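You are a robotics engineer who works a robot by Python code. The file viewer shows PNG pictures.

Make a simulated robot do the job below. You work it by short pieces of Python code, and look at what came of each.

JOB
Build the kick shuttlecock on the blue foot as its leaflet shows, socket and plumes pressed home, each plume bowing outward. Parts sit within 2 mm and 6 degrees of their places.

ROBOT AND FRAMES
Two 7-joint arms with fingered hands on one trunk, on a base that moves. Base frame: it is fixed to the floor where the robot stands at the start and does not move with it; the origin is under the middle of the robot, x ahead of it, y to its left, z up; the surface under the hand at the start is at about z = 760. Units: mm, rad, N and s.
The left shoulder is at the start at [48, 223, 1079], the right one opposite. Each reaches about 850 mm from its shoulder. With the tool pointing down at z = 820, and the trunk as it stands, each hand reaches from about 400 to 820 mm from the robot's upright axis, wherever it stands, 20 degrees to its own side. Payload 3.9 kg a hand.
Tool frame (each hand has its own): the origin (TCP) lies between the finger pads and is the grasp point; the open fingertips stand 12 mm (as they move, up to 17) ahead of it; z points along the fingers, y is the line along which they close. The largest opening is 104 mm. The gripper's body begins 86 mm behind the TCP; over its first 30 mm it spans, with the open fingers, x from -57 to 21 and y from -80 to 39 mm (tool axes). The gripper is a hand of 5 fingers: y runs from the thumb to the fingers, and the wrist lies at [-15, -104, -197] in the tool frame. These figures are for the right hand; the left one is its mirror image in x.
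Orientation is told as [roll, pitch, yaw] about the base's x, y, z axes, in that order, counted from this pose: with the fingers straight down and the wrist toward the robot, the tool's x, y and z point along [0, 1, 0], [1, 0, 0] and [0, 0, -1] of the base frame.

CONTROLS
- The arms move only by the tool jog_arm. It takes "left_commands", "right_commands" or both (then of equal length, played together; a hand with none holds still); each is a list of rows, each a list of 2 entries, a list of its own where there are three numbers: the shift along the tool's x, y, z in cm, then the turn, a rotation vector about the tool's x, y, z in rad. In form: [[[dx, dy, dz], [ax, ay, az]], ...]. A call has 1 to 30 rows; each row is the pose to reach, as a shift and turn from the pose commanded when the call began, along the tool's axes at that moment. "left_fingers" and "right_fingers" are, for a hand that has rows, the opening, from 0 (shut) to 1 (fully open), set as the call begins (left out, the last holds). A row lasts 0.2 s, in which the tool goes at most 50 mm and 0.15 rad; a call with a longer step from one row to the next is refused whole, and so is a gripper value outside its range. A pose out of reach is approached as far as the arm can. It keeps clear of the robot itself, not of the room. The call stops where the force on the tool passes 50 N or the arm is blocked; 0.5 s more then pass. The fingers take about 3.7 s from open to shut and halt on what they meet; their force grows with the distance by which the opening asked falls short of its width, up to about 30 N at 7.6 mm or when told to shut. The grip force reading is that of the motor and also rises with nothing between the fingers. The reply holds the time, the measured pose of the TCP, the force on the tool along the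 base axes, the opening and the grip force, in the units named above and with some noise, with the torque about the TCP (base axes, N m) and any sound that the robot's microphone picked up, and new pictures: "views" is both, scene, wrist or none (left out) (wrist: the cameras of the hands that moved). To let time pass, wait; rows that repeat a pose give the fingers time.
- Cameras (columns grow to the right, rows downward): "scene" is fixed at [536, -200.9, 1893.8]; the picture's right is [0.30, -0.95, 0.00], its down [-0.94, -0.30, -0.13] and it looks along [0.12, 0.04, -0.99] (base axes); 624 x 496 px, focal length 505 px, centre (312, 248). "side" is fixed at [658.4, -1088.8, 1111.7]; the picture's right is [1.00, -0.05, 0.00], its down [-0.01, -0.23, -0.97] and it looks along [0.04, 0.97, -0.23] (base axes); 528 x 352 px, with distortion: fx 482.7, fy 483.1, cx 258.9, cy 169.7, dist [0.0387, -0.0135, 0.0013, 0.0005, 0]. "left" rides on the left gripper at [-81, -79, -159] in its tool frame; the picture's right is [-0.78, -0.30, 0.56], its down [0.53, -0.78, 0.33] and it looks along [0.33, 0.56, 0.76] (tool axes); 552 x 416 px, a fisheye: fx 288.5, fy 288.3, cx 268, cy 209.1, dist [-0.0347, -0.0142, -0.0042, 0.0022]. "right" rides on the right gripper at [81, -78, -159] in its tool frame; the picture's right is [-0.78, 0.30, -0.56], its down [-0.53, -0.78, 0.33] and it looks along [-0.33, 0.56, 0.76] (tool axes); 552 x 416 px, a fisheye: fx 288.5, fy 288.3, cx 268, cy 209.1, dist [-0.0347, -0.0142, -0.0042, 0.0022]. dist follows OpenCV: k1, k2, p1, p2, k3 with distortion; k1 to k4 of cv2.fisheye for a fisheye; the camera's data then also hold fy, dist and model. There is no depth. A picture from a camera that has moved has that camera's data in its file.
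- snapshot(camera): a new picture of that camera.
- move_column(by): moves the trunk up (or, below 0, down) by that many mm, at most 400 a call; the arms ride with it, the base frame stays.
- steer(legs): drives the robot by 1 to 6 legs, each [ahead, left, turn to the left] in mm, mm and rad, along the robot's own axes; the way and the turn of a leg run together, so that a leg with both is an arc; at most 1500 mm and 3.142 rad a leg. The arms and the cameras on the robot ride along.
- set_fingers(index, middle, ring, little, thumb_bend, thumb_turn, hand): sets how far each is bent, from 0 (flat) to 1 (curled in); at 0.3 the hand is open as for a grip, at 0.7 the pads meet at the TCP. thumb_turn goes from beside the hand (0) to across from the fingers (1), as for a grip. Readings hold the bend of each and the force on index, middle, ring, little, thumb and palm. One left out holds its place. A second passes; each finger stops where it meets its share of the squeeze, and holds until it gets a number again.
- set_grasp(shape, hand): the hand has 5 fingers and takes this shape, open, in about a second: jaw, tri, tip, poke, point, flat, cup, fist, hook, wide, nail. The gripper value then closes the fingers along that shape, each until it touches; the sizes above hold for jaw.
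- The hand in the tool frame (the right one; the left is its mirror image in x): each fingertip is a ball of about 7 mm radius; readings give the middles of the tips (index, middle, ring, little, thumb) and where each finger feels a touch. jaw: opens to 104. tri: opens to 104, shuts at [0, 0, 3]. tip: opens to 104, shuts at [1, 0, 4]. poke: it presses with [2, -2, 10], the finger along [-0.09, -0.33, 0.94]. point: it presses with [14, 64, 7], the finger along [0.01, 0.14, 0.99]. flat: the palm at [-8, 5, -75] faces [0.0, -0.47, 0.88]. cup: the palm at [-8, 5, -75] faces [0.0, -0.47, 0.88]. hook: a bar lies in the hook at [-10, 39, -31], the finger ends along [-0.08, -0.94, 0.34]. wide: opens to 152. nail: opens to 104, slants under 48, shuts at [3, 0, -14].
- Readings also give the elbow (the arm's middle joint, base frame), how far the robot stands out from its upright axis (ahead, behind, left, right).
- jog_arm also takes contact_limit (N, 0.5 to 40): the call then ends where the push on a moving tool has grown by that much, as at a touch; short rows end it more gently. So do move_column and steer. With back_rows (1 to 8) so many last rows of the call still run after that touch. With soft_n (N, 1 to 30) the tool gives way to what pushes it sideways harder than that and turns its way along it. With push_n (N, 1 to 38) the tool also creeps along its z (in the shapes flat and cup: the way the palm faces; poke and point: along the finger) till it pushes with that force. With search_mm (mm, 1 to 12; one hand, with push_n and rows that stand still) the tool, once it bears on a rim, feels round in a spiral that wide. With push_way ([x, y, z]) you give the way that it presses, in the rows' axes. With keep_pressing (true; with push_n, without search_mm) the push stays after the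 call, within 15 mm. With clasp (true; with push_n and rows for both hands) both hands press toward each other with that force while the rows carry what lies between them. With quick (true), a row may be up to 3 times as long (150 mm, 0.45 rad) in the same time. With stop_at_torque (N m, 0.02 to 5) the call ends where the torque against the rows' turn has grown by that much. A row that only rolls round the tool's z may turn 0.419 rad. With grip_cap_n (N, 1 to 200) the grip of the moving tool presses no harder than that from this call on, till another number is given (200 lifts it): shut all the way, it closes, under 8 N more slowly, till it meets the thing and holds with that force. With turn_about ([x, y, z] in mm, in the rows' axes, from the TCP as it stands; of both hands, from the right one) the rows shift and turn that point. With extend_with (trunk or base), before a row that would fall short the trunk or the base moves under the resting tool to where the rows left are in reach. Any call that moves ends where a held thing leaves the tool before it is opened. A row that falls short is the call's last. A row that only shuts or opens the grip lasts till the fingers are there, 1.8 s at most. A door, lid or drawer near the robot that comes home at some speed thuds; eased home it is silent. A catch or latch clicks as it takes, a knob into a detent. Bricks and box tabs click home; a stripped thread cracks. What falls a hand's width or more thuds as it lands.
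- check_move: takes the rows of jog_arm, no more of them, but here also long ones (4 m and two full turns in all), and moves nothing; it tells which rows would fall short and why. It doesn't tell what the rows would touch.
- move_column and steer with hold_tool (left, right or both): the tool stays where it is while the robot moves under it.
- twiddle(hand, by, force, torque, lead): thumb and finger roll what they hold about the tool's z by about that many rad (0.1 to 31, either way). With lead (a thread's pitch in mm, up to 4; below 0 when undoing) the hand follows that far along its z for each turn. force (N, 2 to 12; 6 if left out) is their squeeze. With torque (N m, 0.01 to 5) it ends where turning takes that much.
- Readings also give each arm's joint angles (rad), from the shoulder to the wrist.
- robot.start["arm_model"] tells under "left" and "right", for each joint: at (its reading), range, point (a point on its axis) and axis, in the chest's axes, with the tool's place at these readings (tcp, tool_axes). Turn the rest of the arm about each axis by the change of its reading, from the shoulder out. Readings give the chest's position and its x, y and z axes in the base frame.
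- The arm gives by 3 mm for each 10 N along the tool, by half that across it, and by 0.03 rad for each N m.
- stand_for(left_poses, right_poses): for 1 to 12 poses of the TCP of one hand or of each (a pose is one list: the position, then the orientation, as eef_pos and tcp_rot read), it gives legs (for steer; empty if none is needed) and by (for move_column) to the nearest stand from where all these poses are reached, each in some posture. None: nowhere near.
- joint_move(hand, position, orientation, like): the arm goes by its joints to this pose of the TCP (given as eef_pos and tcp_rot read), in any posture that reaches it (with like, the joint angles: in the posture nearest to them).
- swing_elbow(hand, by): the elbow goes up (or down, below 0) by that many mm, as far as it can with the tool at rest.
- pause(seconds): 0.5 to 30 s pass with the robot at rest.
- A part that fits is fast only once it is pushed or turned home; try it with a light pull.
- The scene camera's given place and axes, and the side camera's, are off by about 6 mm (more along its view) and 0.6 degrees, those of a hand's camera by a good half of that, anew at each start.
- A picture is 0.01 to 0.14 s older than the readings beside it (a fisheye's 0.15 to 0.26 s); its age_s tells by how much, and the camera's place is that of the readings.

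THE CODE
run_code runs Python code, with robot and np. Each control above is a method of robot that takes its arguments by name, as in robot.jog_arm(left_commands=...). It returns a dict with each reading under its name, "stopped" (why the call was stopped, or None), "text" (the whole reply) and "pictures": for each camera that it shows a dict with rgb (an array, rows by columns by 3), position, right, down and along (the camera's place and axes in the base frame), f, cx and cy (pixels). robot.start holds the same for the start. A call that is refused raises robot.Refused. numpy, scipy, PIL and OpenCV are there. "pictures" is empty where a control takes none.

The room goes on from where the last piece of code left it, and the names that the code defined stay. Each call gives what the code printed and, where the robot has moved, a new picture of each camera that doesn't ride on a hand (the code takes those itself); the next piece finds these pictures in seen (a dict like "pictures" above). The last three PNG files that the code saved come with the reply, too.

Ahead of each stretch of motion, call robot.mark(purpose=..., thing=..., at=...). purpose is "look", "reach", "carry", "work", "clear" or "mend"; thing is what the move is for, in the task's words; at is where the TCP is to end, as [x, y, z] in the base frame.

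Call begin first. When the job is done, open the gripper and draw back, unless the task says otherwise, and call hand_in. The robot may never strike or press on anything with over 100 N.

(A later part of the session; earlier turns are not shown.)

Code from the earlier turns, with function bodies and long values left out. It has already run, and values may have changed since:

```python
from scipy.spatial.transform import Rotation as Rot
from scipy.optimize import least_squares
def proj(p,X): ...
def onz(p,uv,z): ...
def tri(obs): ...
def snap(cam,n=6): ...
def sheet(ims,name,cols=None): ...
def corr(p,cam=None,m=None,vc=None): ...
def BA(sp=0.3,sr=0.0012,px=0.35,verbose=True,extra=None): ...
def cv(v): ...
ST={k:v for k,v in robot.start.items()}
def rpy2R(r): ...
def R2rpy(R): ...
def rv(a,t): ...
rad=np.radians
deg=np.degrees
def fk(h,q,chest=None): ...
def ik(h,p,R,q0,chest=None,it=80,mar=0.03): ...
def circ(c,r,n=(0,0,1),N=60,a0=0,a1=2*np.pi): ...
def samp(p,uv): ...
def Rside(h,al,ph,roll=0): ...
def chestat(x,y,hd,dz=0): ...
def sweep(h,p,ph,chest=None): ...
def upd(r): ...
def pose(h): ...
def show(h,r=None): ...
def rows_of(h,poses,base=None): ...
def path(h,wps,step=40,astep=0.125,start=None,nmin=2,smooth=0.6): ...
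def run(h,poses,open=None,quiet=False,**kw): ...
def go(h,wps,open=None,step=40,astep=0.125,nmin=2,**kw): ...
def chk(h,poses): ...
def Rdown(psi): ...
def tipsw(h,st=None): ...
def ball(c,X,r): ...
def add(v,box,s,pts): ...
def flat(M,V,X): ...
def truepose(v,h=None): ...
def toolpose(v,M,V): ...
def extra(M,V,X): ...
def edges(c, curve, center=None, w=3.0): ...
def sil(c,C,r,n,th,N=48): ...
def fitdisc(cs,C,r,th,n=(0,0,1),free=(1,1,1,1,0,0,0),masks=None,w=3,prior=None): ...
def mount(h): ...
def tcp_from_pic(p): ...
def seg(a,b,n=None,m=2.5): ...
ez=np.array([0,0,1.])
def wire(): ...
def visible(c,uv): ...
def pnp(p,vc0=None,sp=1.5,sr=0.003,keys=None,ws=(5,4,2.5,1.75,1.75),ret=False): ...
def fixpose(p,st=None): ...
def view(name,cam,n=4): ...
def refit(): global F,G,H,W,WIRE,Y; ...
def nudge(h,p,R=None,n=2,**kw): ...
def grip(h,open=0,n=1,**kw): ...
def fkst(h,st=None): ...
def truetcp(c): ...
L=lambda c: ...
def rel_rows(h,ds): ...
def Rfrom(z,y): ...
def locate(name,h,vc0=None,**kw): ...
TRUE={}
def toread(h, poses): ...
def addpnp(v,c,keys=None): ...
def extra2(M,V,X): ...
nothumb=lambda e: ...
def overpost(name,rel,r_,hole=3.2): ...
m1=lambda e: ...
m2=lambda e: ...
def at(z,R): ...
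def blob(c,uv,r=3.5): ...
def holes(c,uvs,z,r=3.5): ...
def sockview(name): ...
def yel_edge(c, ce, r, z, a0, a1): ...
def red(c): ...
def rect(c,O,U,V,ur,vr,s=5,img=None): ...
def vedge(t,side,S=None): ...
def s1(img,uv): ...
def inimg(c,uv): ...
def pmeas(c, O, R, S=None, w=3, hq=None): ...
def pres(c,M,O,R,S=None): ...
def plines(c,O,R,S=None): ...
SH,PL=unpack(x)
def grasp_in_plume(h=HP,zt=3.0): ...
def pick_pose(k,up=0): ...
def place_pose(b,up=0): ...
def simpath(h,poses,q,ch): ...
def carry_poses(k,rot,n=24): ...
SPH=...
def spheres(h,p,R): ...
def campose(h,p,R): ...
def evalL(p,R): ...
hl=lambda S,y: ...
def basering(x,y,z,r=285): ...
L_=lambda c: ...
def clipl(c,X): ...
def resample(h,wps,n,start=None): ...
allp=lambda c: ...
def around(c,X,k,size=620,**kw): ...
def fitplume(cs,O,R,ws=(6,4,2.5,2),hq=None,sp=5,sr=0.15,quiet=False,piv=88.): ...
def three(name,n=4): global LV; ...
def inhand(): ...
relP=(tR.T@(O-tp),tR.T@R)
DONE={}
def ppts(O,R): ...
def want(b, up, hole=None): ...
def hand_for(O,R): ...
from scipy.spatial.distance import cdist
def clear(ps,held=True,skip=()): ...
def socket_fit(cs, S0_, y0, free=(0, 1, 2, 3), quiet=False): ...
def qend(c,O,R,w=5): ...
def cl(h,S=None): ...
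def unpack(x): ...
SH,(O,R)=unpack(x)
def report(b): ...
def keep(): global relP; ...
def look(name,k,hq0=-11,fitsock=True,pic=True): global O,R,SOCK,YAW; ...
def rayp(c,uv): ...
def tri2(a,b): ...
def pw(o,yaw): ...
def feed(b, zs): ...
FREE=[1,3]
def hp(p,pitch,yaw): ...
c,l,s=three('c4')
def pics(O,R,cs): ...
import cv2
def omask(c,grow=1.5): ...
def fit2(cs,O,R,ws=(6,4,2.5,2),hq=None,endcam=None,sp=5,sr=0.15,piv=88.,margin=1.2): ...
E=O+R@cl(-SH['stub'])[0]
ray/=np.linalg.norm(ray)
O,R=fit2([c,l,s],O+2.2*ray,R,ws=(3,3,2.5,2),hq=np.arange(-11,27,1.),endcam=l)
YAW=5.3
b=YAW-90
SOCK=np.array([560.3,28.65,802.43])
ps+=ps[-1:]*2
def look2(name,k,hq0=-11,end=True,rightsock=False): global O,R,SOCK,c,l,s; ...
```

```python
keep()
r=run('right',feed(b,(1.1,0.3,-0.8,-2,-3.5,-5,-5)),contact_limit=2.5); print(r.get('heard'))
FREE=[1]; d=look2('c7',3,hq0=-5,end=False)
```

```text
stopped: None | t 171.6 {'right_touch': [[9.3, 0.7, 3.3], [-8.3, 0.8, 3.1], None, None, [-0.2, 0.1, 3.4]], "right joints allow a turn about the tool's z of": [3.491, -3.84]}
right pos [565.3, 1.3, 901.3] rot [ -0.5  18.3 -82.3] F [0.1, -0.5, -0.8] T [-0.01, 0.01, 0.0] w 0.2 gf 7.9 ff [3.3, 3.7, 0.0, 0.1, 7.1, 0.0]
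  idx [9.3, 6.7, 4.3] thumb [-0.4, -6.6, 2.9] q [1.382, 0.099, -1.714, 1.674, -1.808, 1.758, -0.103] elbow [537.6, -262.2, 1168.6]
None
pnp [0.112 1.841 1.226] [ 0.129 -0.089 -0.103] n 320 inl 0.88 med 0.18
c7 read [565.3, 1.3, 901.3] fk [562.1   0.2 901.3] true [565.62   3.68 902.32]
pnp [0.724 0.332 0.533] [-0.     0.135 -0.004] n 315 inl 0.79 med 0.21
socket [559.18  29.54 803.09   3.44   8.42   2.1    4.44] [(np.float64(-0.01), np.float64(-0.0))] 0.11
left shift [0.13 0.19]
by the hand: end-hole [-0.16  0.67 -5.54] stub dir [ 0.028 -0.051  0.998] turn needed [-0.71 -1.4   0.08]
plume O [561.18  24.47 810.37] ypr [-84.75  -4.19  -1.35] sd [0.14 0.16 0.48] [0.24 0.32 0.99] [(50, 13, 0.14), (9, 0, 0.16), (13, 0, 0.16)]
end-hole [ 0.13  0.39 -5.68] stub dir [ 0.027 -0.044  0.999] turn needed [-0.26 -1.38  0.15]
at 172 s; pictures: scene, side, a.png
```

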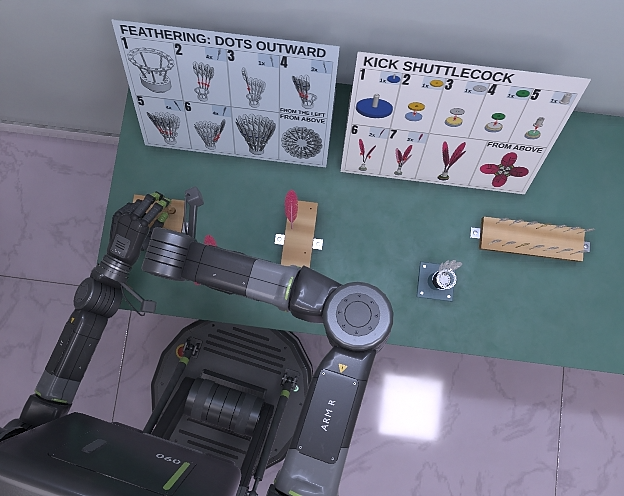

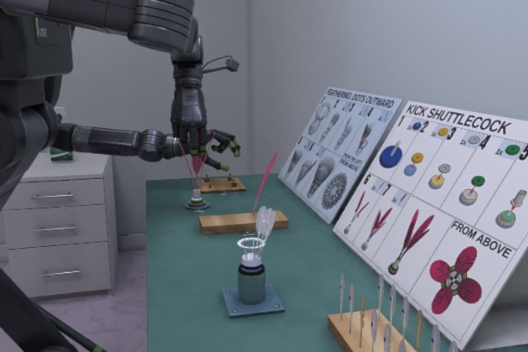

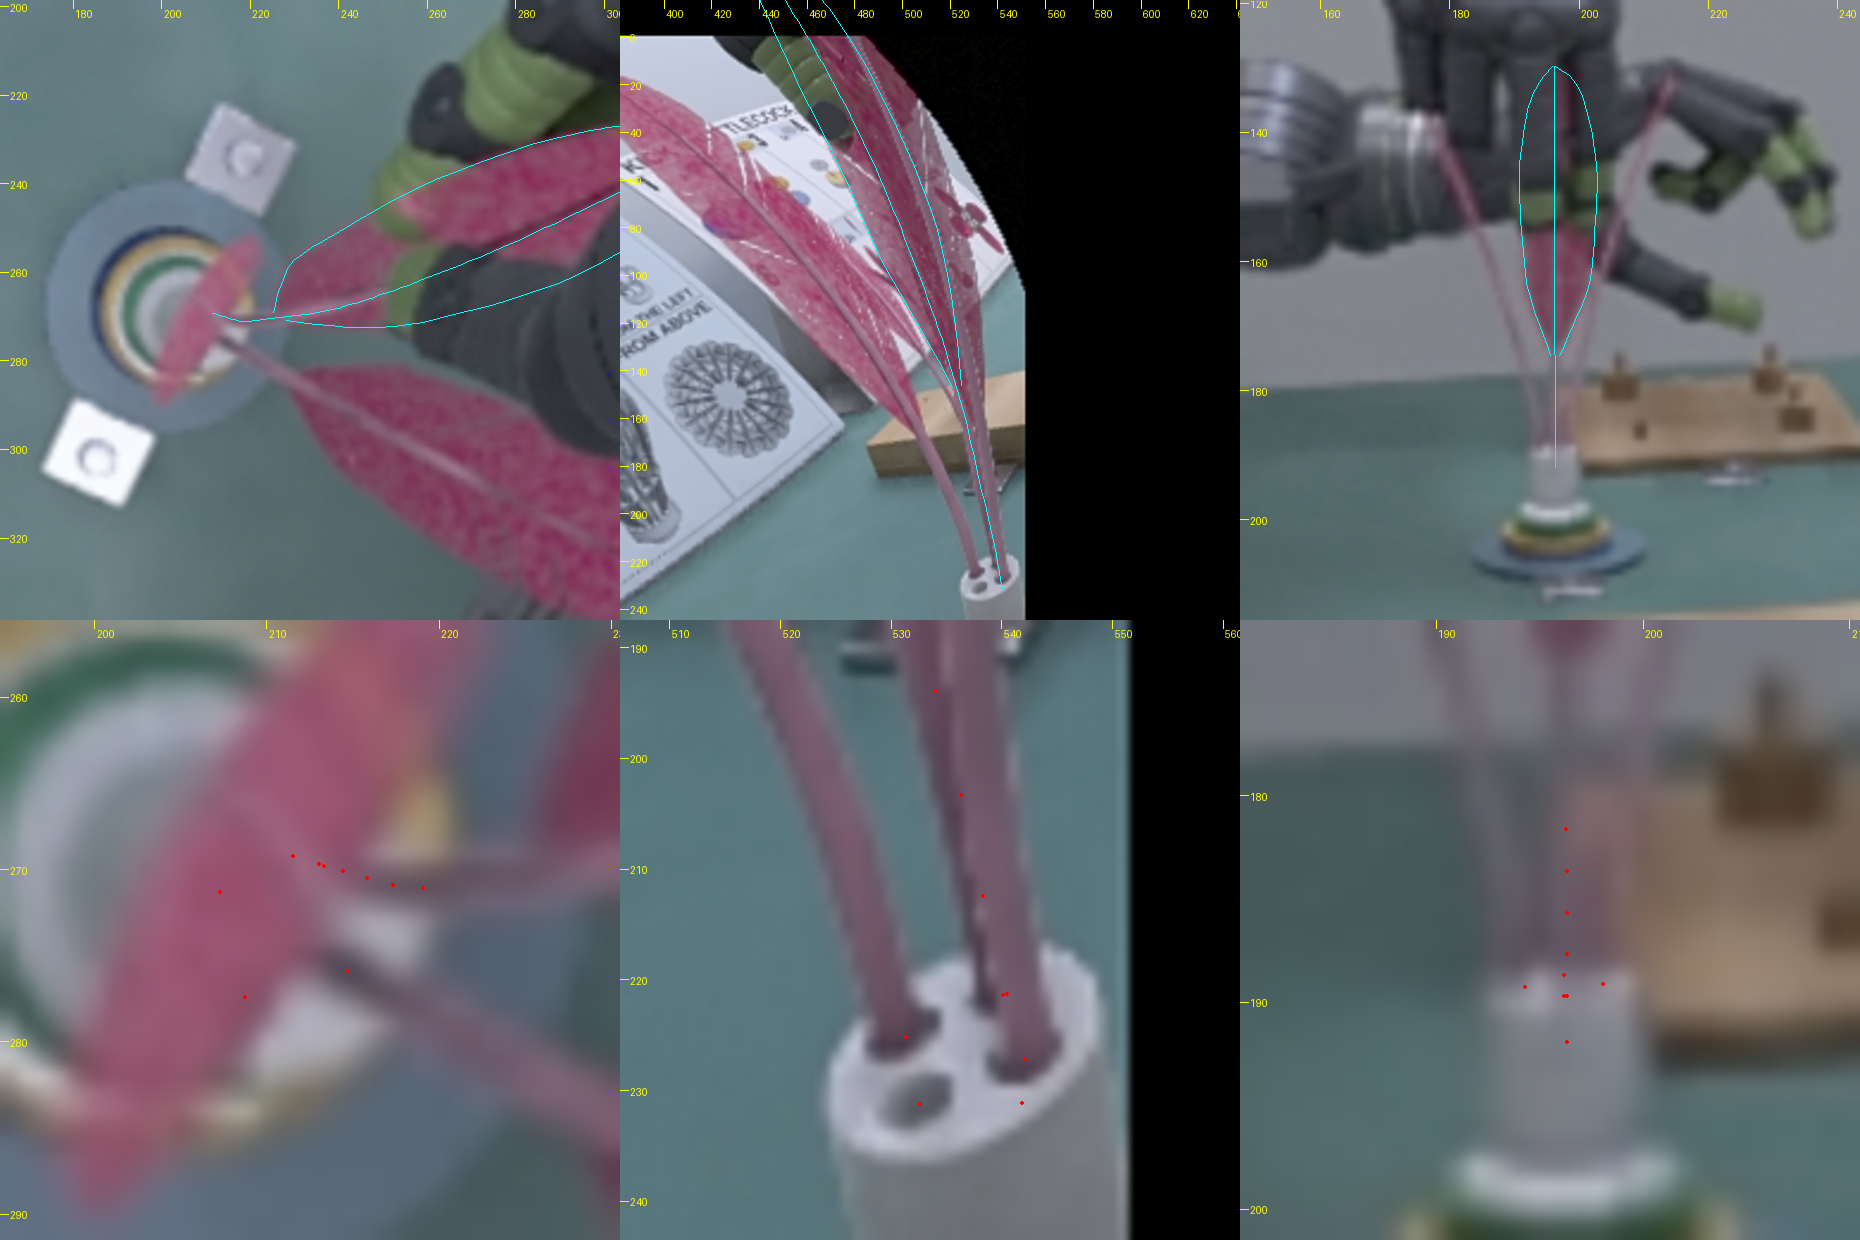

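```python
keep()
def press(b,z0):
    ps=[]; E0=O+R@cl(-SH['stub'])[0]
    for i,z in enumerate(np.r_[np.linspace(z0,-9,4)[1:],-10,-11,-11.8,-12.6,-13.3,-14,-14.7,-15.4,-16]):
        f=min(1,(i+1)/3); Ow,Rw=want(b,z); Ew=Ow+Rw@cl(-SH['stub'])[0]; Ri=Rot.from_rotvec(f*Rot.from_matrix(Rw@R.T).as_rotvec()).as_matrix()@R
        Ei=np.r_[E0[:2]*(1-f)+Ew[:2]*f,Ew[2]]; ps.append(hand_for(Ei-Ri@cl(-SH['stub'])[0],Ri))
    return ps
robot.mark(purpose='work',thing='third plume',at=hand_for(*want(b,-13))[0].round().tolist())
r=run('right',toread('right',press(b,d[2])),contact_limit=3); print(r.get('heard'))
d=look2('c8',3,hq0=4,end=False)
```

```text
stopped: stopped in row 12 (right hand): the force on the tool changed by as much as was asked; the commanded pose now lies on the row's line, as far along as the tool got | t 174.6 {'right_touch': [[8.2, 1.0, 2.4], [-8.8, -0.2, 3.0], None, None, [0.0, 0.2, 3.7]], "right joints allow a turn about the tool's z of": [3.491, -1.745], 'heard': 'snap', 'stopped in row 12 (right hand)': "the force on the tool changed by as much as was asked; the commanded pose now lies on the row's line, as far along as the tool got"}
right pos [563.5, 1.1, 894.9] rot [  1.1  17.9 -81.8] F [-0.2, -0.2, 0.8] T [0.03, 0.01, 0.0] w 0.2 gf 8.4 ff [3.6, 3.3, 0.1, 0.1, 7.2, 0.0]
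  idx [9.2, 5.5, 3.4] thumb [-0.4, -6.6, 2.9] q [1.374, 0.096, -1.733, 1.688, -1.84, 1.747, -0.075] elbow [537.2, -264.5, 1163.8]
snap
pnp [-0.22   1.246  0.159] [ 0.133 -0.04  -0.091] n 317 inl 0.87 med 0.17
c8 read [563.5, 1.1, 894.9] fk [561.1   0.3 894.4] true [563.34   2.87 894.92]
pnp [0.766 0.452 0.183] [ 0.007  0.044 -0.019] n 319 inl 0.8 med 0.22
socket [559.7   29.08 802.93   2.6    8.39   2.11   4.43] [(np.float64(0.0), np.float64(-0.0))] 0.1
left shift [ 0.06 -0.21]
by the hand: end-hole [  0.65  -0.75 -13.24] stub dir [ 0.001 -0.04   0.999] turn needed [-0.07  0.14  0.13]
plume O [560.85  23.9  803.31] ypr [-84.15  -4.21   0.03] sd [0.14 0.17 0.52] [0.22 0.31 1.13] [(53, 15, 0.16), (8, 0, 0.15), (10, 0, 0.38)]
end-hole [  0.12  -0.15 -12.74] stub dir [ 0.004 -0.045  0.999] turn needed [-0.36 -0.01 -0.55]
at 175 s; pictures: scene, side, a.png
```

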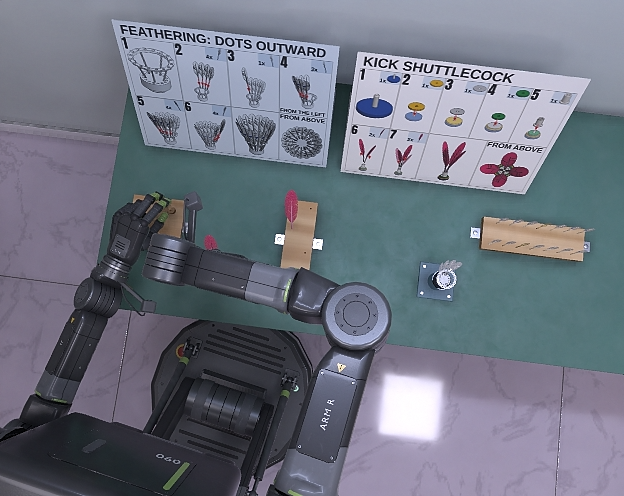

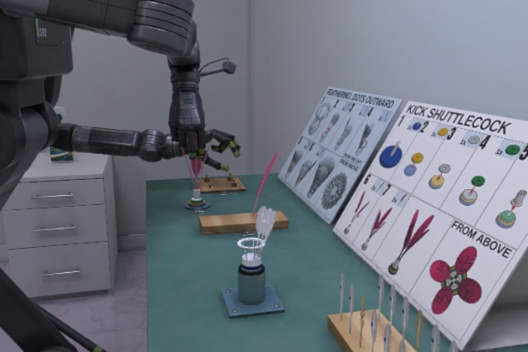

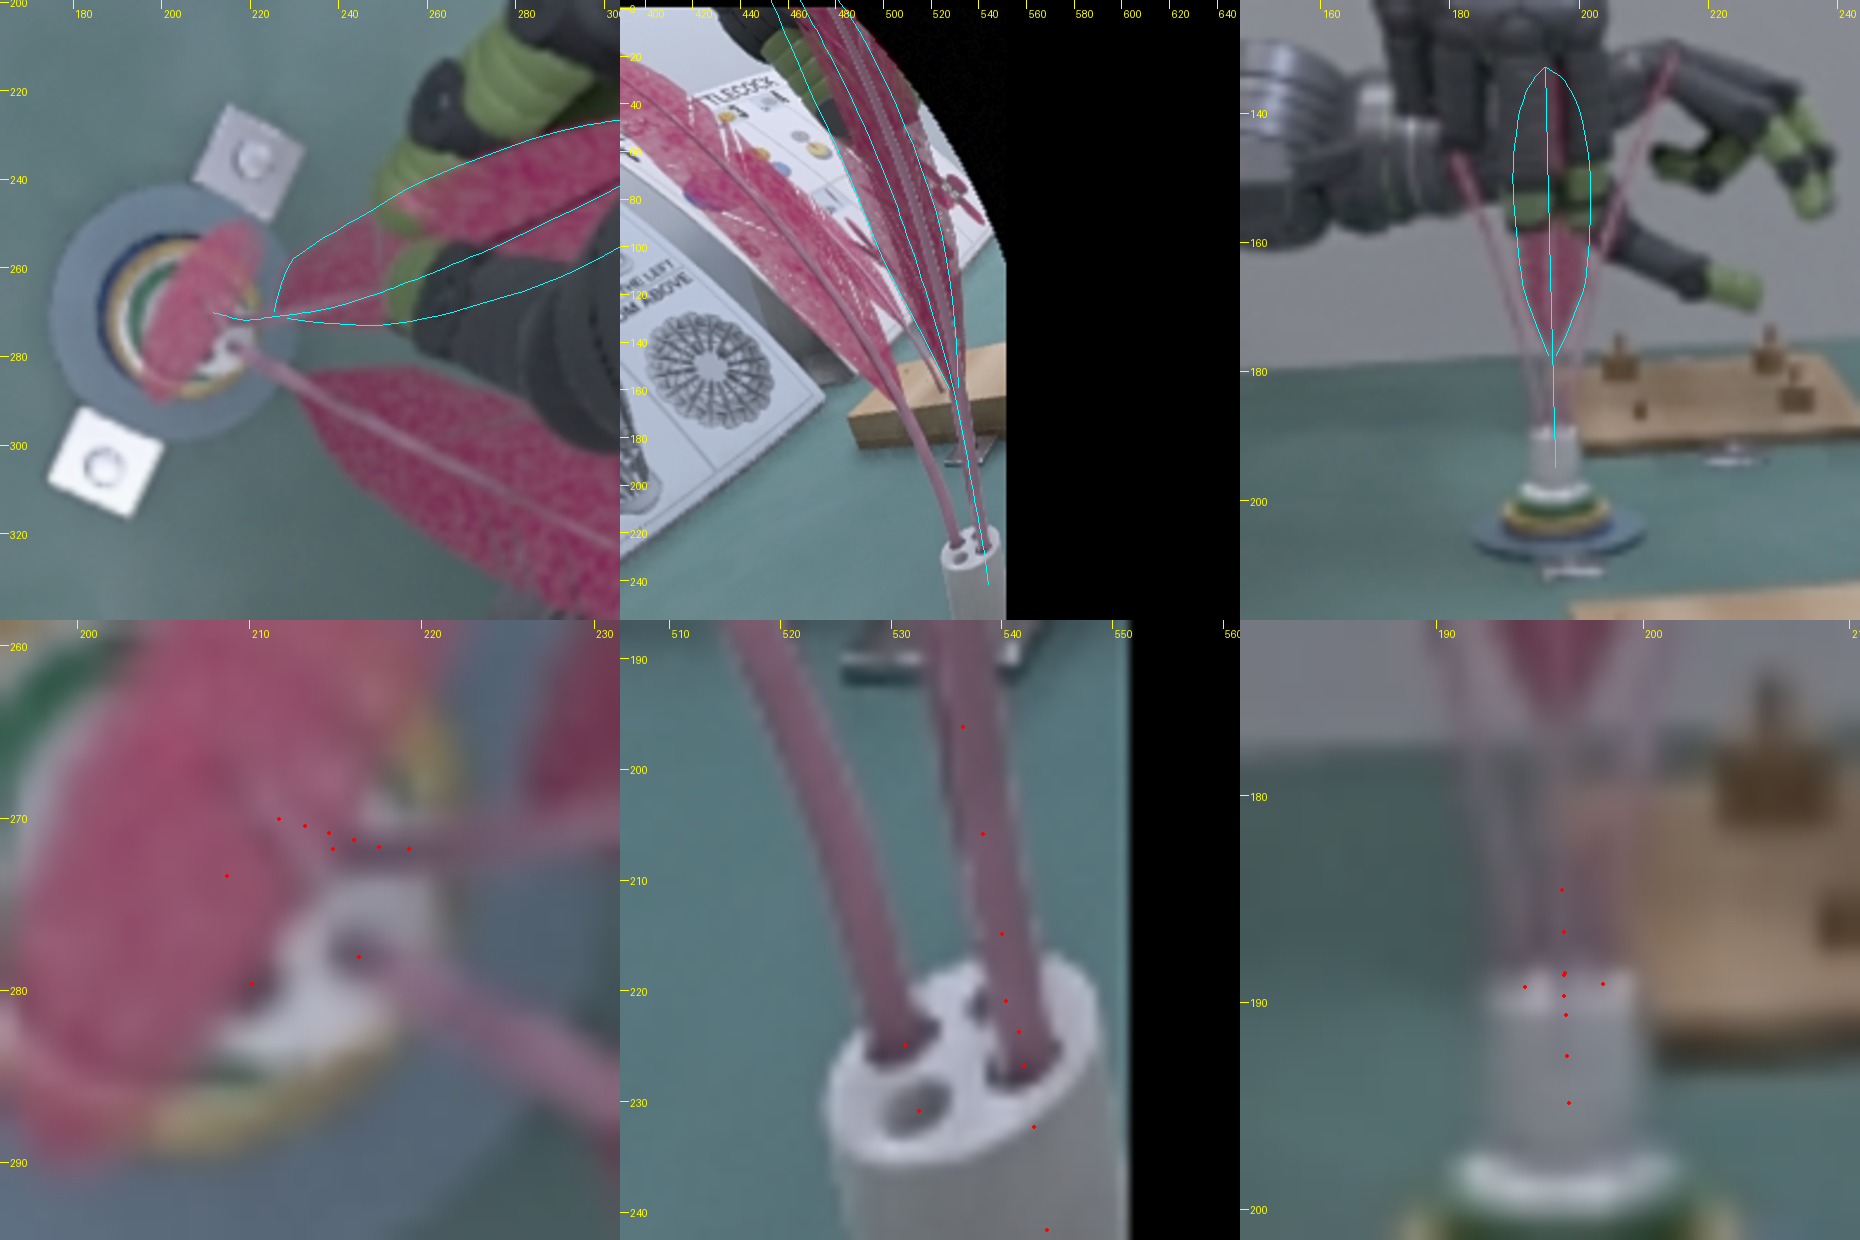

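```python
robot.mark(purpose='clear',thing='third plume',at=[567,-30,975])
r=grip('right',20); print(r.get('heard'))
keepP=(O,R); c,l,s=three('c9'); O,R=fit2([c,l,s],*keepP,ws=(3,3,2.5,2),hq=np.arange(4,27,1.),sp=1); report(b); DONE['C']=(O,R); pics(O,R,(c,l,s))
tp,tR=TRUE['right']
print('vane in hand',[( (lambda v:v.round(1).tolist())((O+R@cl(h)[0]-tp)@tR)) for h in (80,90,100,110,120,130,138)])
print([j['range'] for j in robot.start['arm_model']['right']['joints']] if 'joints' in robot.start['arm_model']['right'] else robot.start['arm_model']['right'])
print('left cam',l['position'])
clear([hand_for(*want(YAW+90,z)) for z in (120,80,40,8,-5,-14)])
```

```text
stopped: None | t 176.5 {'left_mean force': [-0.08, 0.09, -0.09], 'right_mean force': [-0.04, 0.09, 0.4], "right joints allow a turn about the tool's z of": [3.491, -1.745]}
right pos [563.3, 1.6, 894.4] rot [  1.1  18.  -81.9] F [0.5, 0.0, 0.7] T [-0.01, 0.0, 0.01] w 20.3 gf 0.1 ff [0.0, 0.0, 0.0, 0.1, 0.1, 0.0]
  idx [8.4, 17.2, 3.8] thumb [0.1, -18.7, 2.9] q [1.374, 0.096, -1.733, 1.686, -1.84, 1.747, -0.075] elbow [537.2, -264.5, 1163.8]
None
pnp [-0.275  1.481  0.112] [ 0.091 -0.061 -0.035] n 313 inl 0.89 med 0.17
c9 read [563.3, 1.6, 894.4] fk [561.7   0.1 894.4] true [563.19   3.41 894.37]
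pnp [0.802 0.077 0.058] [0.009 0.006 0.078] n 316 inl 0.79 med 0.2
plume O [561.01  24.13 803.98] ypr [-85.88  -4.36   0.23] sd [0.12 0.14 0.43] [0.18 0.22 0.58] [(64, 14, 0.15), (12, 0, 0.16), (6, 0, 0.38)]
end-hole [  0.34   0.05 -12.07] stub dir [-0.001 -0.043  0.999] turn needed [-0.24  0.21  1.16]
vane in hand [[-1.0, 0.2, 9.1], [-1.1, 0.5, -1.8], [-1.2, 0.9, -12.8], [-1.3, 1.7, -24.0], [-1.4, 2.8, -35.2], [-1.5, 4.0, -46.5], [-1.6, 5.0, -55.6]]
{'at': [1.51704, 0.795, -0.87493, 1.83068, -2.0937, 1.73084, -2.34939], 'range': [[-1.15192, 2.96706], [-0.40143, 2.56563], [-2.56563, 2.56563], [0.03491, 2.51327], [-2.86234, 2.86234], [-2.00713, 2.00713], [-3.00197, 3.00197]], 'point': [[38.0, -153.5, 0.4], [38.0, -223.0, 0.4], [106.7, -293.2, -3.1], [278.7, -446.1, 0.8], [332.1, -389.1, 61.3], [410.5, -244.6, 184.8], [449.1, -244.6, 145.7]], 'axis': [[0.0, -1.0, 0.0], [-0.0519, 0.0, -0.9987], [0.6994, -0.7138, -0.0363], [-0.4172, -0.449, 0.7902], [0.3812, 0.7028, 0.6006], [-0.5065, 0.7022, -0.5003], [0.7027, 0.0, -0.7114]], 'slides': [False, False, False, False, False, False, False], 'tcp': [540.2, -229.6, 3.2], 'tool_axes': [[0.0, 1.0, 0.0], [0.9911, 0.0, 0.1331], [0.1331, 0.0, -0.9911]]}
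left cam [456.155 119.144 878.869]
clear hand/plume/left [[84, 54, 34, 22, 18, 15], [35, 22, 12, 7, 7, 7], [134, 103, 75, 59, 54, 50]]
at 176 s; pictures: scene, side, a.png
```

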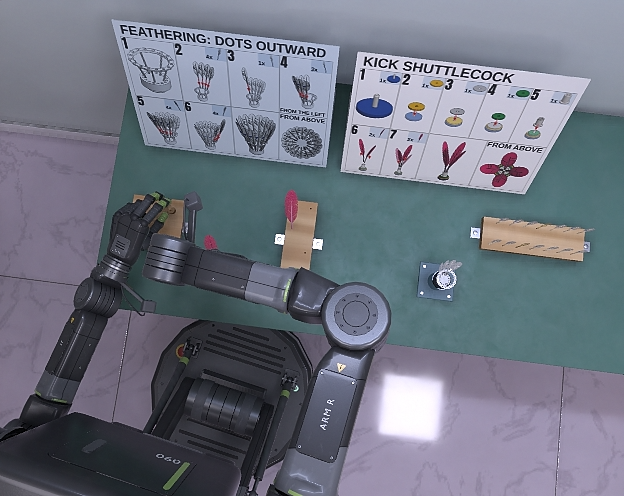

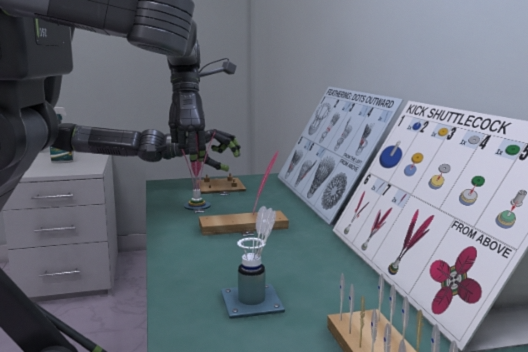

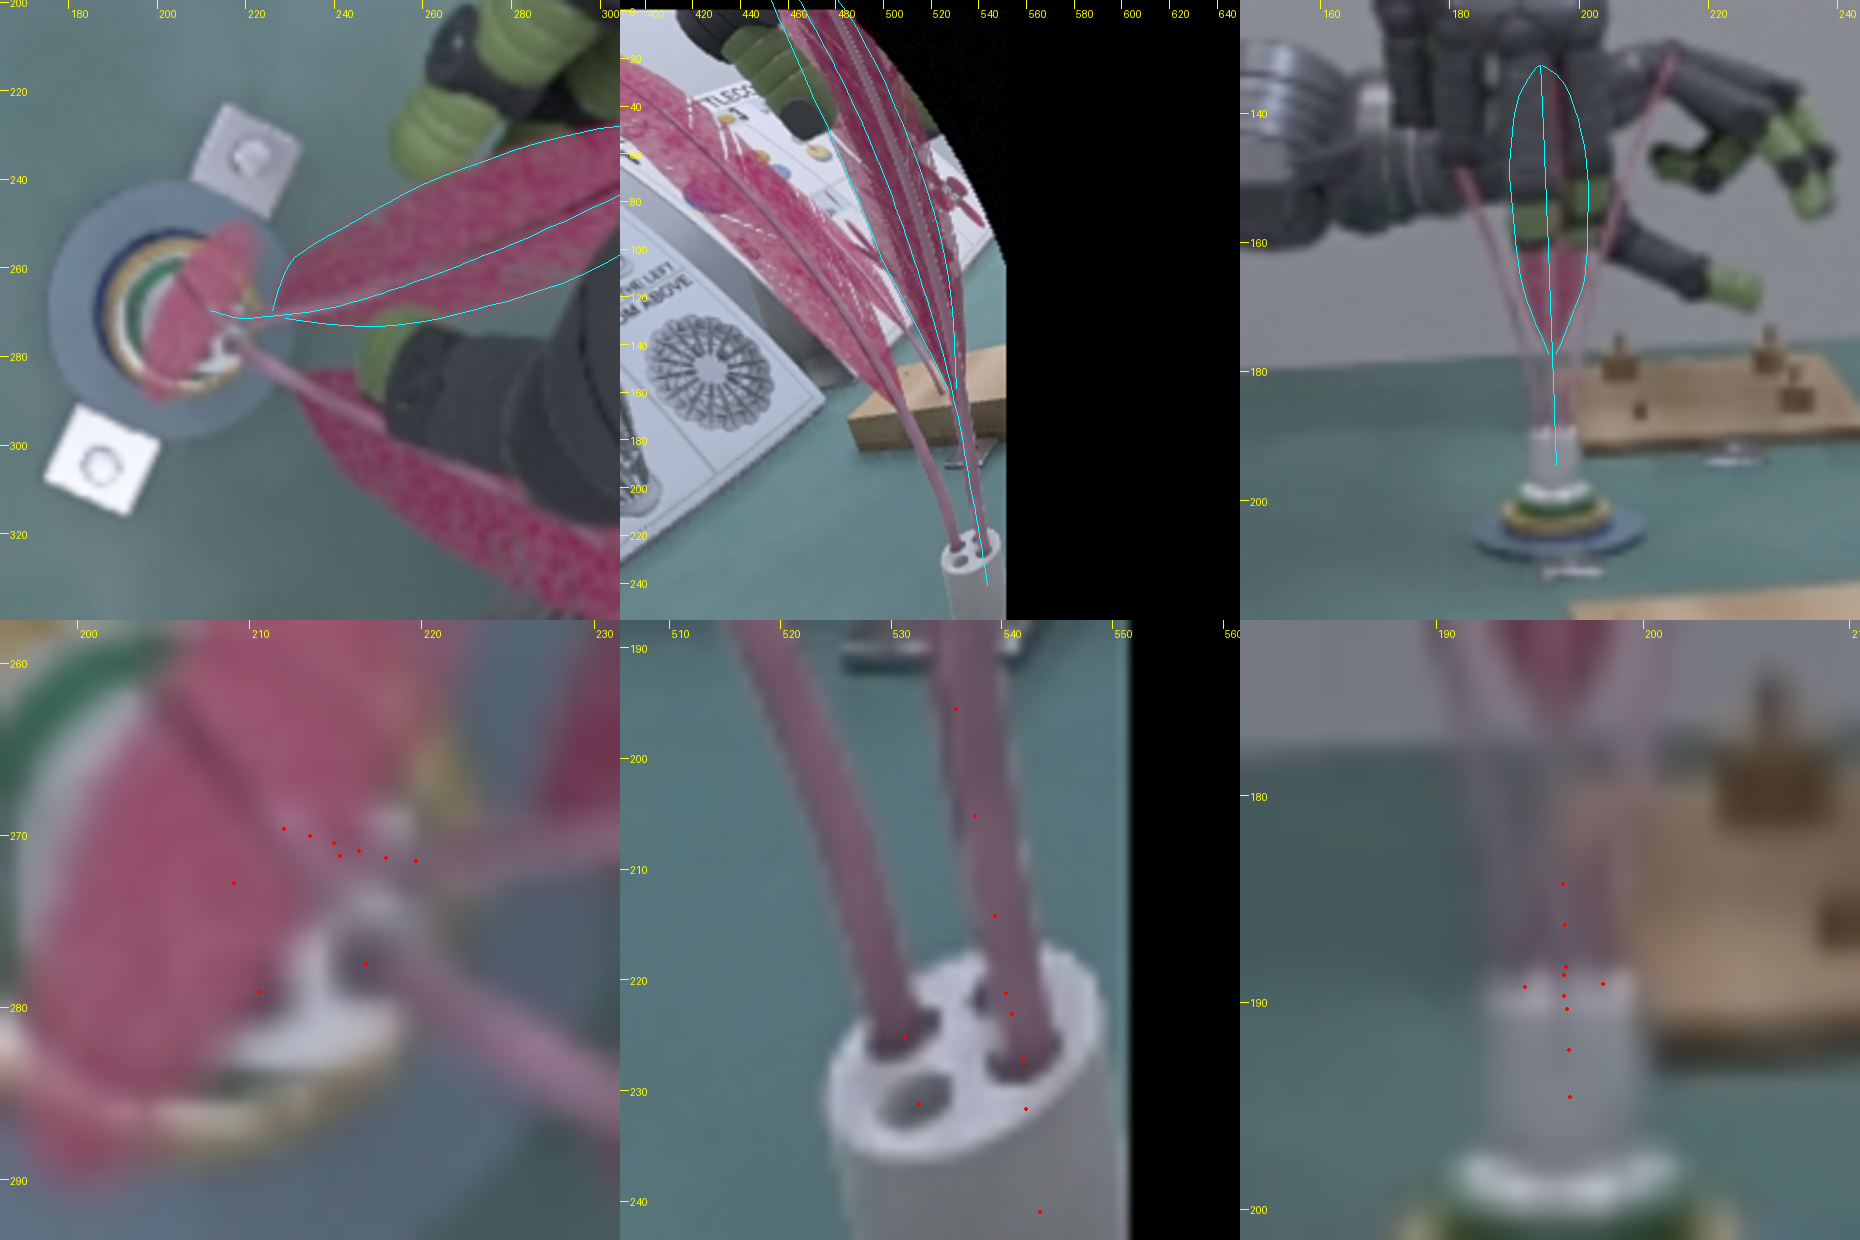

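```python
qn=np.array(ST['right_joint angles'] if 'right_joint angles' in ST else [1.374,0.096,-1.733,1.686,-1.84,1.747,-0.075])
pp,pR=pick_pose('P3'); qp,e=ik('right',pp,pR,[1.35,0.4,-1.6,1.3,-1.98,1.2,-2.3]); print('pick',qp.round(2),e)
for z in (100,8,-14):
    p_,R_=hand_for(*want(YAW+90,z))
    for j7 in(-2.8,2.8):
        for j2,j3 in((0.05,-1.7),(0.5,-1.8),(0.05,-1.3),(0.5,-2.2),(0.9,-2.2)):
            q,e=ik('right',p_,R_,[1.35,j2,j3,1.6,-1.7,1.3,j7]); print(z,j7,q.round(2),round(e,4),fk('right',q)[2][3].round())
```

```text
pick [ 1.32  0.32 -1.6   1.24 -1.92  1.23 -2.35] 5.077690686927922e-05
100 -2.8 [ 1.91  0.41 -1.95  1.82 -1.49  0.94 -2.97] 0.6619 [ 507. -366. 1328.]
100 -2.8 [ 1.95  0.41 -1.99  1.83 -1.47  0.91 -2.97] 0.6819 [ 503. -365. 1339.]
100 -2.8 [ 1.76  0.34 -1.77  1.8  -1.55  1.03 -2.97] 0.4456 [ 524. -342. 1288.]
100 -2.8 [ 1.59  0.47 -1.55  1.83 -1.72  1.26 -2.97] 0.6647 [ 515. -381. 1240.]
100 -2.8 [ 2.01  0.4  -2.05  1.84 -1.45  0.87 -2.97] 0.7028 [ 498. -362. 1355.]
100 2.8 [ 1.49  0.15 -1.49  1.66 -1.57  1.32  2.93] 0.0 [ 539. -281. 1207.]
100 2.8 [ 1.52  0.16 -1.52  1.66 -1.54  1.29  2.93] 0.0001 [ 540. -282. 1216.]
100 2.8 [ 1.37  0.14 -1.36  1.66 -1.67  1.45  2.92] 0.0002 [ 535. -276. 1172.]
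100 2.8 [ 1.63  0.15 -1.65  1.66 -1.43  1.17  2.91] 0.0001 [ 540. -281. 1250.]
100 2.8 [ 1.62  0.15 -1.64  1.66 -1.45  1.19  2.92] 0.0 [ 540. -282. 1246.]
8 -2.8 [ 1.86  0.34 -2.06  1.78 -1.75  0.82 -2.97] 0.7128 [ 518. -344. 1314.]
8 -2.8 [ 1.84  0.35 -2.04  1.78 -1.76  0.84 -2.97] 0.703 [ 519. -346. 1308.]
8 -2.8 [ 1.67  0.31 -1.89  1.79 -1.84  0.94 -2.97] 0.5419 [ 531. -333. 1257.]
8 -2.8 [ 1.71  0.34 -1.93  1.78 -1.82  0.92 -2.97] 0.6025 [ 527. -342. 1270.]
8 -2.8 [ 2.22  0.04 -2.54  1.78 -1.39  0.32 -2.97] 0.7324 [ 486. -252. 1418.]
8 2.8 [ 1.35  0.15 -1.6   1.61 -1.7   1.19  2.88] 0.0001 [ 532. -280. 1158.]
8 2.8 [ 1.37  0.15 -1.63  1.61 -1.68  1.17  2.89] 0.0001 [ 533. -280. 1165.]
8 2.8 [ 1.23  0.15 -1.47  1.61 -1.8   1.31  2.86] 0.0 [ 522. -279. 1125.]
8 2.8 [ 1.47  0.14 -1.75  1.61 -1.59  1.06  2.9 ] 0.0 [ 539. -276. 1195.]
8 2.8 [ 1.08  0.12 -1.29  1.61 -1.94  1.47  2.81] 0.0 [ 504. -270. 1083.]
-14 -2.8 [ 2.    0.09 -2.39  1.72 -1.52  0.48 -2.97] 0.5884 [ 518. -265. 1357.]
-14 -2.8 [ 1.84  0.3  -2.1   1.74 -1.77  0.77 -2.97] 0.6777 [ 524. -330. 1306.]
-14 -2.8 [ 1.9   0.25 -2.15  1.73 -1.74  0.68 -2.97] 0.6798 [ 523. -315. 1325.]
-14 -2.8 [ 2.12  0.03 -2.52  1.74 -1.44  0.36 -2.97] 0.7011 [ 503. -250. 1389.]
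-14 -2.8 [ 1.87  0.28 -2.14  1.74 -1.75  0.73 -2.97] 0.6942 [ 523. -325. 1317.]
-14 2.8 [ 1.31  0.14 -1.63  1.58 -1.73  1.16  2.87] 0.0001 [ 529. -279. 1147.]
-14 2.8 [ 1.33  0.14 -1.66  1.58 -1.71  1.14  2.87] 0.0001 [ 531. -278. 1153.]
-14 2.8 [ 1.2   0.14 -1.49  1.58 -1.83  1.28  2.84] 0.0 [ 518. -278. 1115.]
-14 2.8 [ 1.43  0.13 -1.77  1.58 -1.62  1.03  2.89] 0.0004 [ 537. -274. 1182.]
-14 2.8 [ 1.04  0.12 -1.31  1.58 -1.98  1.44  2.79] 0.0 [ 498. -270. 1072.]
at 176 s; pictures: none, as the robot has not moved
```

```python
w=[(tp-90*tR[:,2],tR),hp((620,0,1090),18,-150),hp((600,50,1090),18,-210)]+[hand_for(*want(YAW+90,z)) for z in (170,100,40,8,-16)]+[hand_for(*want(YAW+90-a,-14)) for a in (3,6,9,12)]
r=chk('right',toread('right',w))
```

```text
right hand would fall short: row 9, 10, 11, 12 (row 9: joint 7 at its end (1 is at the shoulder); short by 2.0 mm and 0.209 rad; another posture of the arm reaches the last pose; with extend_with the robot looks for a place from which the rows are in reach)
right fingertips at the last pose, as now bent (base frame): [[554.0, 66.0, 885.0], [571.0, 65.0, 885.0], [589.0, 61.0, 950.0], [600.0, 58.0, 955.0], [561.0, 33.0, 897.0]]
at 176 s; pictures: scene, side
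```

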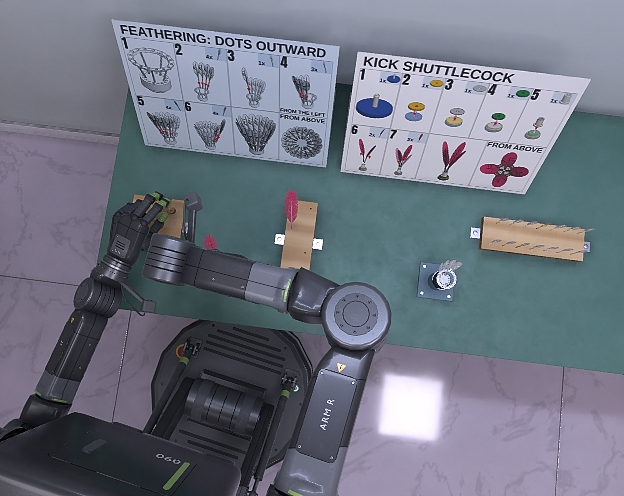

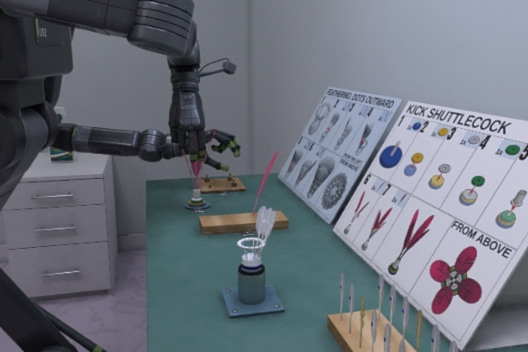

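```python
relC=relP
for a in(-15,-10,-5,0,5,10,15):
    Q=rv([0,1,0],rad(a)); relP=(Q.T@relC[0],Q.T@relC[1])
    p_,R_=hand_for(*want(YAW+90,-5)); q,e=ik('right',p_,R_,[1.35,.14,-1.62,1.6,-1.7,1.2,2.8]); qp,e2=ik('right',pp,pR@Q,[1.32,0.32,-1.6,1.24,-1.92,1.23,-2.35])
    print(a,q.round(2),round(e,4),fk('right',q)[2][3].round(),'pick',qp.round(2),end=' '); clear([hand_for(*want(YAW+90,z)) for z in (8,-14)])
    X,r_=spheres('right',*hand_for(*want(YAW+90,-14)))
    print('   ',{k:(lambda dd:(dd.min().round(),SPH[dd.argmin()].round().tolist()))(cdist(X,ppts(*v)).min(1)-r_) for k,v in DONE.items()})
relP=relC
```

```text
-15 [ 1.29  0.19 -1.62  1.79 -2.05  1.17  2.97] 0.0 [ 525. -292. 1140.] pick [ 1.37  0.2  -1.71  1.2  -2.02  1.34 -2.37] clear hand/plume/left [[22, 14], [7, 7], [61, 54]]
    {'A': (np.float64(14.0), [0.0, -15.0, 3.0, 12.0]), 'B': (np.float64(16.0), [0.0, -15.0, 3.0, 12.0]), 'C': (np.float64(22.0), [0.0, -15.0, 3.0, 12.0])}
-10 [ 1.35  0.17 -1.67  1.73 -1.9   1.12  2.96] 0.0004 [ 531. -287. 1159.] pick [ 1.36  0.24 -1.67  1.21 -1.99  1.31 -2.36] clear hand/plume/left [[22, 14], [7, 7], [60, 53]]
    {'A': (np.float64(14.0), [0.0, -15.0, 3.0, 12.0]), 'B': (np.float64(15.0), [0.0, -15.0, 3.0, 12.0]), 'C': (np.float64(22.0), [0.0, -15.0, 3.0, 12.0])}
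-5 [ 1.34  0.16 -1.65  1.66 -1.81  1.14  2.92] 0.0 [ 531. -284. 1156.] pick [ 1.34  0.28 -1.64  1.22 -1.96  1.27 -2.36] clear hand/plume/left [[22, 15], [7, 7], [60, 51]]
    {'A': (np.float64(15.0), [0.0, -15.0, 3.0, 12.0]), 'B': (np.float64(15.0), [0.0, -15.0, 3.0, 12.0]), 'C': (np.float64(22.0), [0.0, -15.0, 3.0, 12.0])}
0 [ 1.33  0.15 -1.62  1.59 -1.72  1.17  2.88] 0.0009 [ 530. -279. 1152.] pick [ 1.32  0.32 -1.6   1.24 -1.92  1.23 -2.35] clear hand/plume/left [[22, 15], [7, 7], [59, 50]]
    {'A': (np.float64(15.0), [0.0, -15.0, 3.0, 12.0]), 'B': (np.float64(15.0), [0.0, -15.0, 3.0, 12.0]), 'C': (np.float64(22.0), [0.0, -15.0, 3.0, 12.0])}
5 [ 1.31  0.13 -1.6   1.52 -1.64  1.21  2.84] 0.0 [ 530. -274. 1148.] pick [ 1.3   0.36 -1.57  1.25 -1.89  1.19 -2.35] clear hand/plume/left [[22, 15], [7, 7], [57, 49]]
    {'A': (np.float64(15.0), [0.0, -15.0, 3.0, 12.0]), 'B': (np.float64(15.0), [0.0, -15.0, 3.0, 12.0]), 'C': (np.float64(22.0), [0.0, -15.0, 3.0, 12.0])}
10 [ 1.3   0.11 -1.58  1.44 -1.56  1.24  2.81] 0.0001 [ 529. -268. 1145.] pick [ 1.27  0.39 -1.53  1.25 -1.85  1.15 -2.36] clear hand/plume/left [[22, 15], [7, 7], [56, 49]]
    {'A': (np.float64(15.0), [0.0, -15.0, 3.0, 12.0]), 'B': (np.float64(15.0), [0.0, -15.0, 3.0, 12.0]), 'C': (np.float64(22.0), [0.0, -15.0, 3.0, 12.0])}
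15 [ 1.29  0.09 -1.57  1.37 -1.48  1.28  2.78] 0.0004 [ 529. -262. 1142.] pick [ 1.25  0.43 -1.5   1.26 -1.81  1.11 -2.36] clear hand/plume/left [[22, 14], [7, 7], [55, 48]]
    {'A': (np.float64(16.0), [0.0, -15.0, 3.0, 12.0]), 'B': (np.float64(14.0), [0.0, -15.0, 3.0, 12.0]), 'C': (np.float64(22.0), [0.0, -15.0, 3.0, 12.0])}
at 176 s; pictures: none, as the robot has not moved
```

```python
from PIL import Image,ImageDraw
def camat(p,R_):
    c2=dict(c); T=R_@tR.T; c2['position']=p+T@(np.array(c['position'])-tp)
    for k in('right','down','along'): c2[k]=T@np.array(c[k])
    return c2
ims=[]
for a in(0,6,10,14):
    Q=rv([0,1,0],rad(a)); relP=(Q.T@relC[0],Q.T@relC[1]); Ow,Rw=want(YAW+90,3); c2=camat(*hand_for(Ow,Rw))
    im=Image.fromarray(c['rgb'][220:320,180:280].astype(np.uint8)//2).resize((500,500),Image.BICUBIC); dr=ImageDraw.Draw(im)
    def dl(L,col): dr.line([tuple((q-[180,220]+.5)*5) for q in L],fill=col)
    for v in DONE.values():
        for L in plines(c2,*v): dl(L,'red')
    for L in plines(c2,Ow,Rw): dl(L,'cyan')
    dl(proj(c2,circ(SOCK,8.4)),'white'); dl(proj(c2,circ(hl(SOCK,YAW)[1],2)),'yellow'); ims.append(im)
relP=relC; sheet(ims,'a.png',4)
```

```text
at 176 s; pictures: a.png
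```

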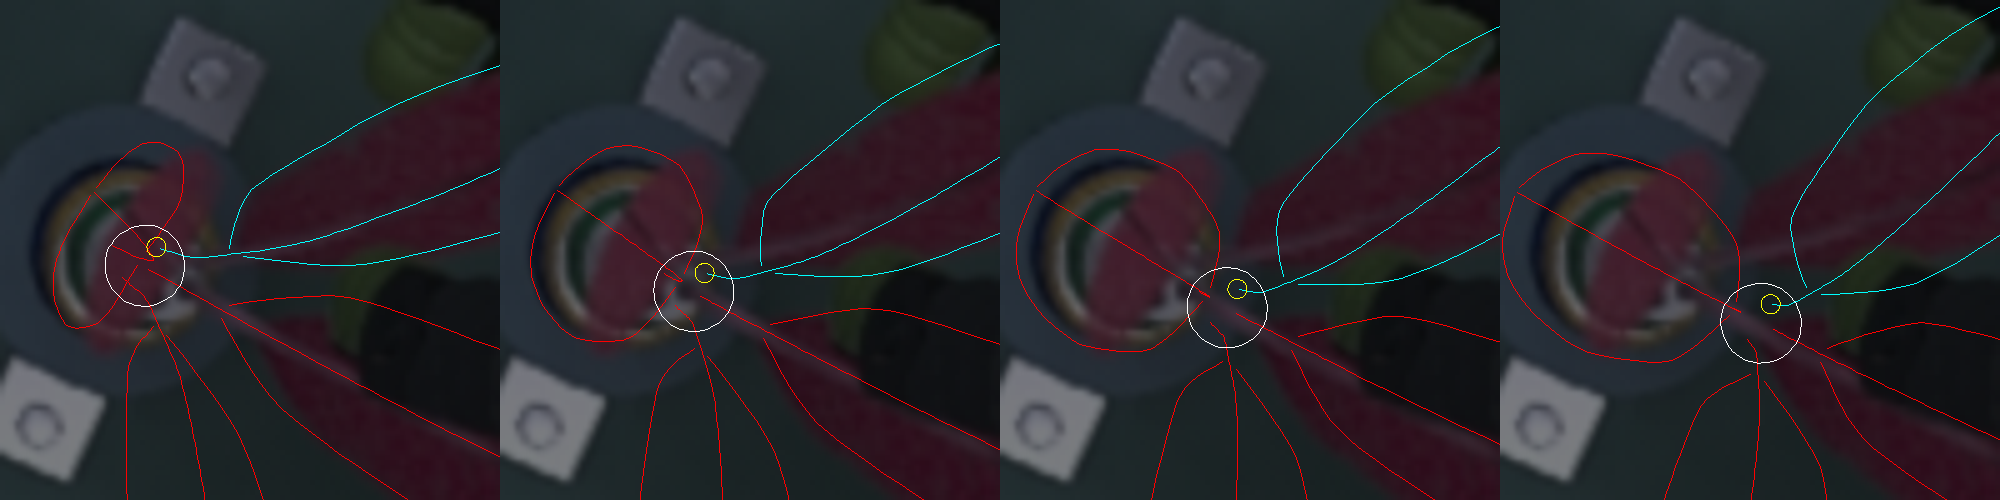

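```python
Q=rv([0,1,0],rad(11)); pp,pR=pick_pose('P3'); tp,tR=TRUE['right']
w=[(tp-25*tR[:,2]+2*tR[:,1],tR),(tp-60*tR[:,2]+6*tR[:,1],tR),(tp-85*tR[:,2]+7*tR[:,1],tR),hp((660,-60,990),21,-40),(pp-108*pR[:,2],rv(ez,rad(-8))@pR@Q),(pp-75*pR[:,2],pR@Q)]
ps=path('right',w,start=TRUE['right'],step=30,astep=.135); ps+=ps[-1:]*2; print(len(ps)); clear(ps,held=False); r=chk('right',toread('right',ps))
if 'every row is in reach' in r['text']:
    robot.mark(purpose='reach',thing='fourth plume',at=pp.round().tolist())
    r=run('right',toread('right',ps),open=26); print(r.get('heard'))
    c,l,s=three('d0')
    O,R=fitplume([c,s],*PL['P3']); PL['P3']=(O,R)
    t=corr(view('d0t','scene',4))
    for k in 'ABC': fitplume([l,s,t] if k=='A' else [s,t],*DONE[k],ws=(2.5,2),hq=np.arange(20,27,2.),sp=1)
    sheet([around(cc,O+R@cl(75)[0],kk,lines=plines(cc,O,R),gamma=.7,step=20) for cc,kk in((c,70),(s,48))]+[around(cc,SOCK+60*ez,kk,lines=sum([plines(cc,*v) for v in DONE.values()],[]),gamma=.7,step=20) for cc,kk in((t,48),(s,48))],'a.png',2)
```

```text
19
clear hand/plume/left [[3, 2, 3, 16, 25, 36, 50, 65, 79, 80, 63, 49, 39, 36, 35, 21, 11, 11, 11], [99, 99, 99, 99, 99, 99, 99, 99, 99, 99, 99, 99, 99, 99, 99, 99, 99, 99, 99], [125, 136, 153, 170, 181, 187, 195, 203, 213, 220, 227, 234, 243, 253, 261, 260, 257, 257, 257]]
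every row is in reach
right fingertips at the last pose, as now bent (base frame): [[764.0, -76.0, 930.0], [766.0, -93.0, 927.0], [773.0, -120.0, 988.0], [774.0, -132.0, 992.0], [734.0, -91.0, 944.0]]
stopped: None | t 180.4 {'left_mean force': [0.25, -0.19, 0.13], 'right_mean force': [0.31, 0.09, -0.04], "right joints allow a turn about the tool's z of": [1.222, -0.349]}
right pos [751.6, -88.4, 939.5] rot [10.9 24.7 10.5] F [0.1, 0.1, -0.5] T [0.0, 0.02, 0.03] w 26.0 gf 0.0 ff [0.0, 0.1, 0.0, 0.0, 0.0, 0.0]
  idx [8.5, 19.5, 4.1] thumb [0.4, -20.6, 3.8] q [1.459, 0.361, -1.62, 1.176, -1.651, 1.175, -2.402] elbow [527.2, -348.5, 1196.4]
None
pnp [-1.743  0.985  0.606] [-0.152  0.031  0.143] n 367 inl 0.93 med 0.12
d0 read [751.6, -88.4, 939.5] fk [749.8 -86.8 941.3] true [749.88 -87.89 940.23]
pnp [0.639 2.156 0.325] [ 0.003  0.025 -0.002] n 318 inl 0.77 med 0.22
plume O [691.82 -96.21 781.61] yaw,pitch,roll [11.95  0.14  0.5 ] sd [0.14 0.12 0.53] [0.3  0.18 0.91] [(61, 0.12), (34, 0.04)]
plume O [564.96  28.95 802.8 ] yaw,pitch,roll [ 4.45 -4.59 -0.08] sd [0.14 0.09 0.22] [0.19 0.2  0.45] [(59, 0.19), (15, 0.1), (70, 0.1)]
plume O [553.61  28.54 803.63] yaw,pitch,roll [-172.44   -5.28    0.53] sd [0.28 0.25 0.78] [0.53 0.48 1.22] [(16, 0.13), (65, 0.11)]
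plume O [560.67  23.16 803.36] yaw,pitch,roll [-89.11  -5.01  -0.97] sd [0.16 0.32 0.69] [0.45 0.5  1.44] [(56, 0.27), (55, 0.12)]
at 180 s; pictures: scene, side, a.png
```

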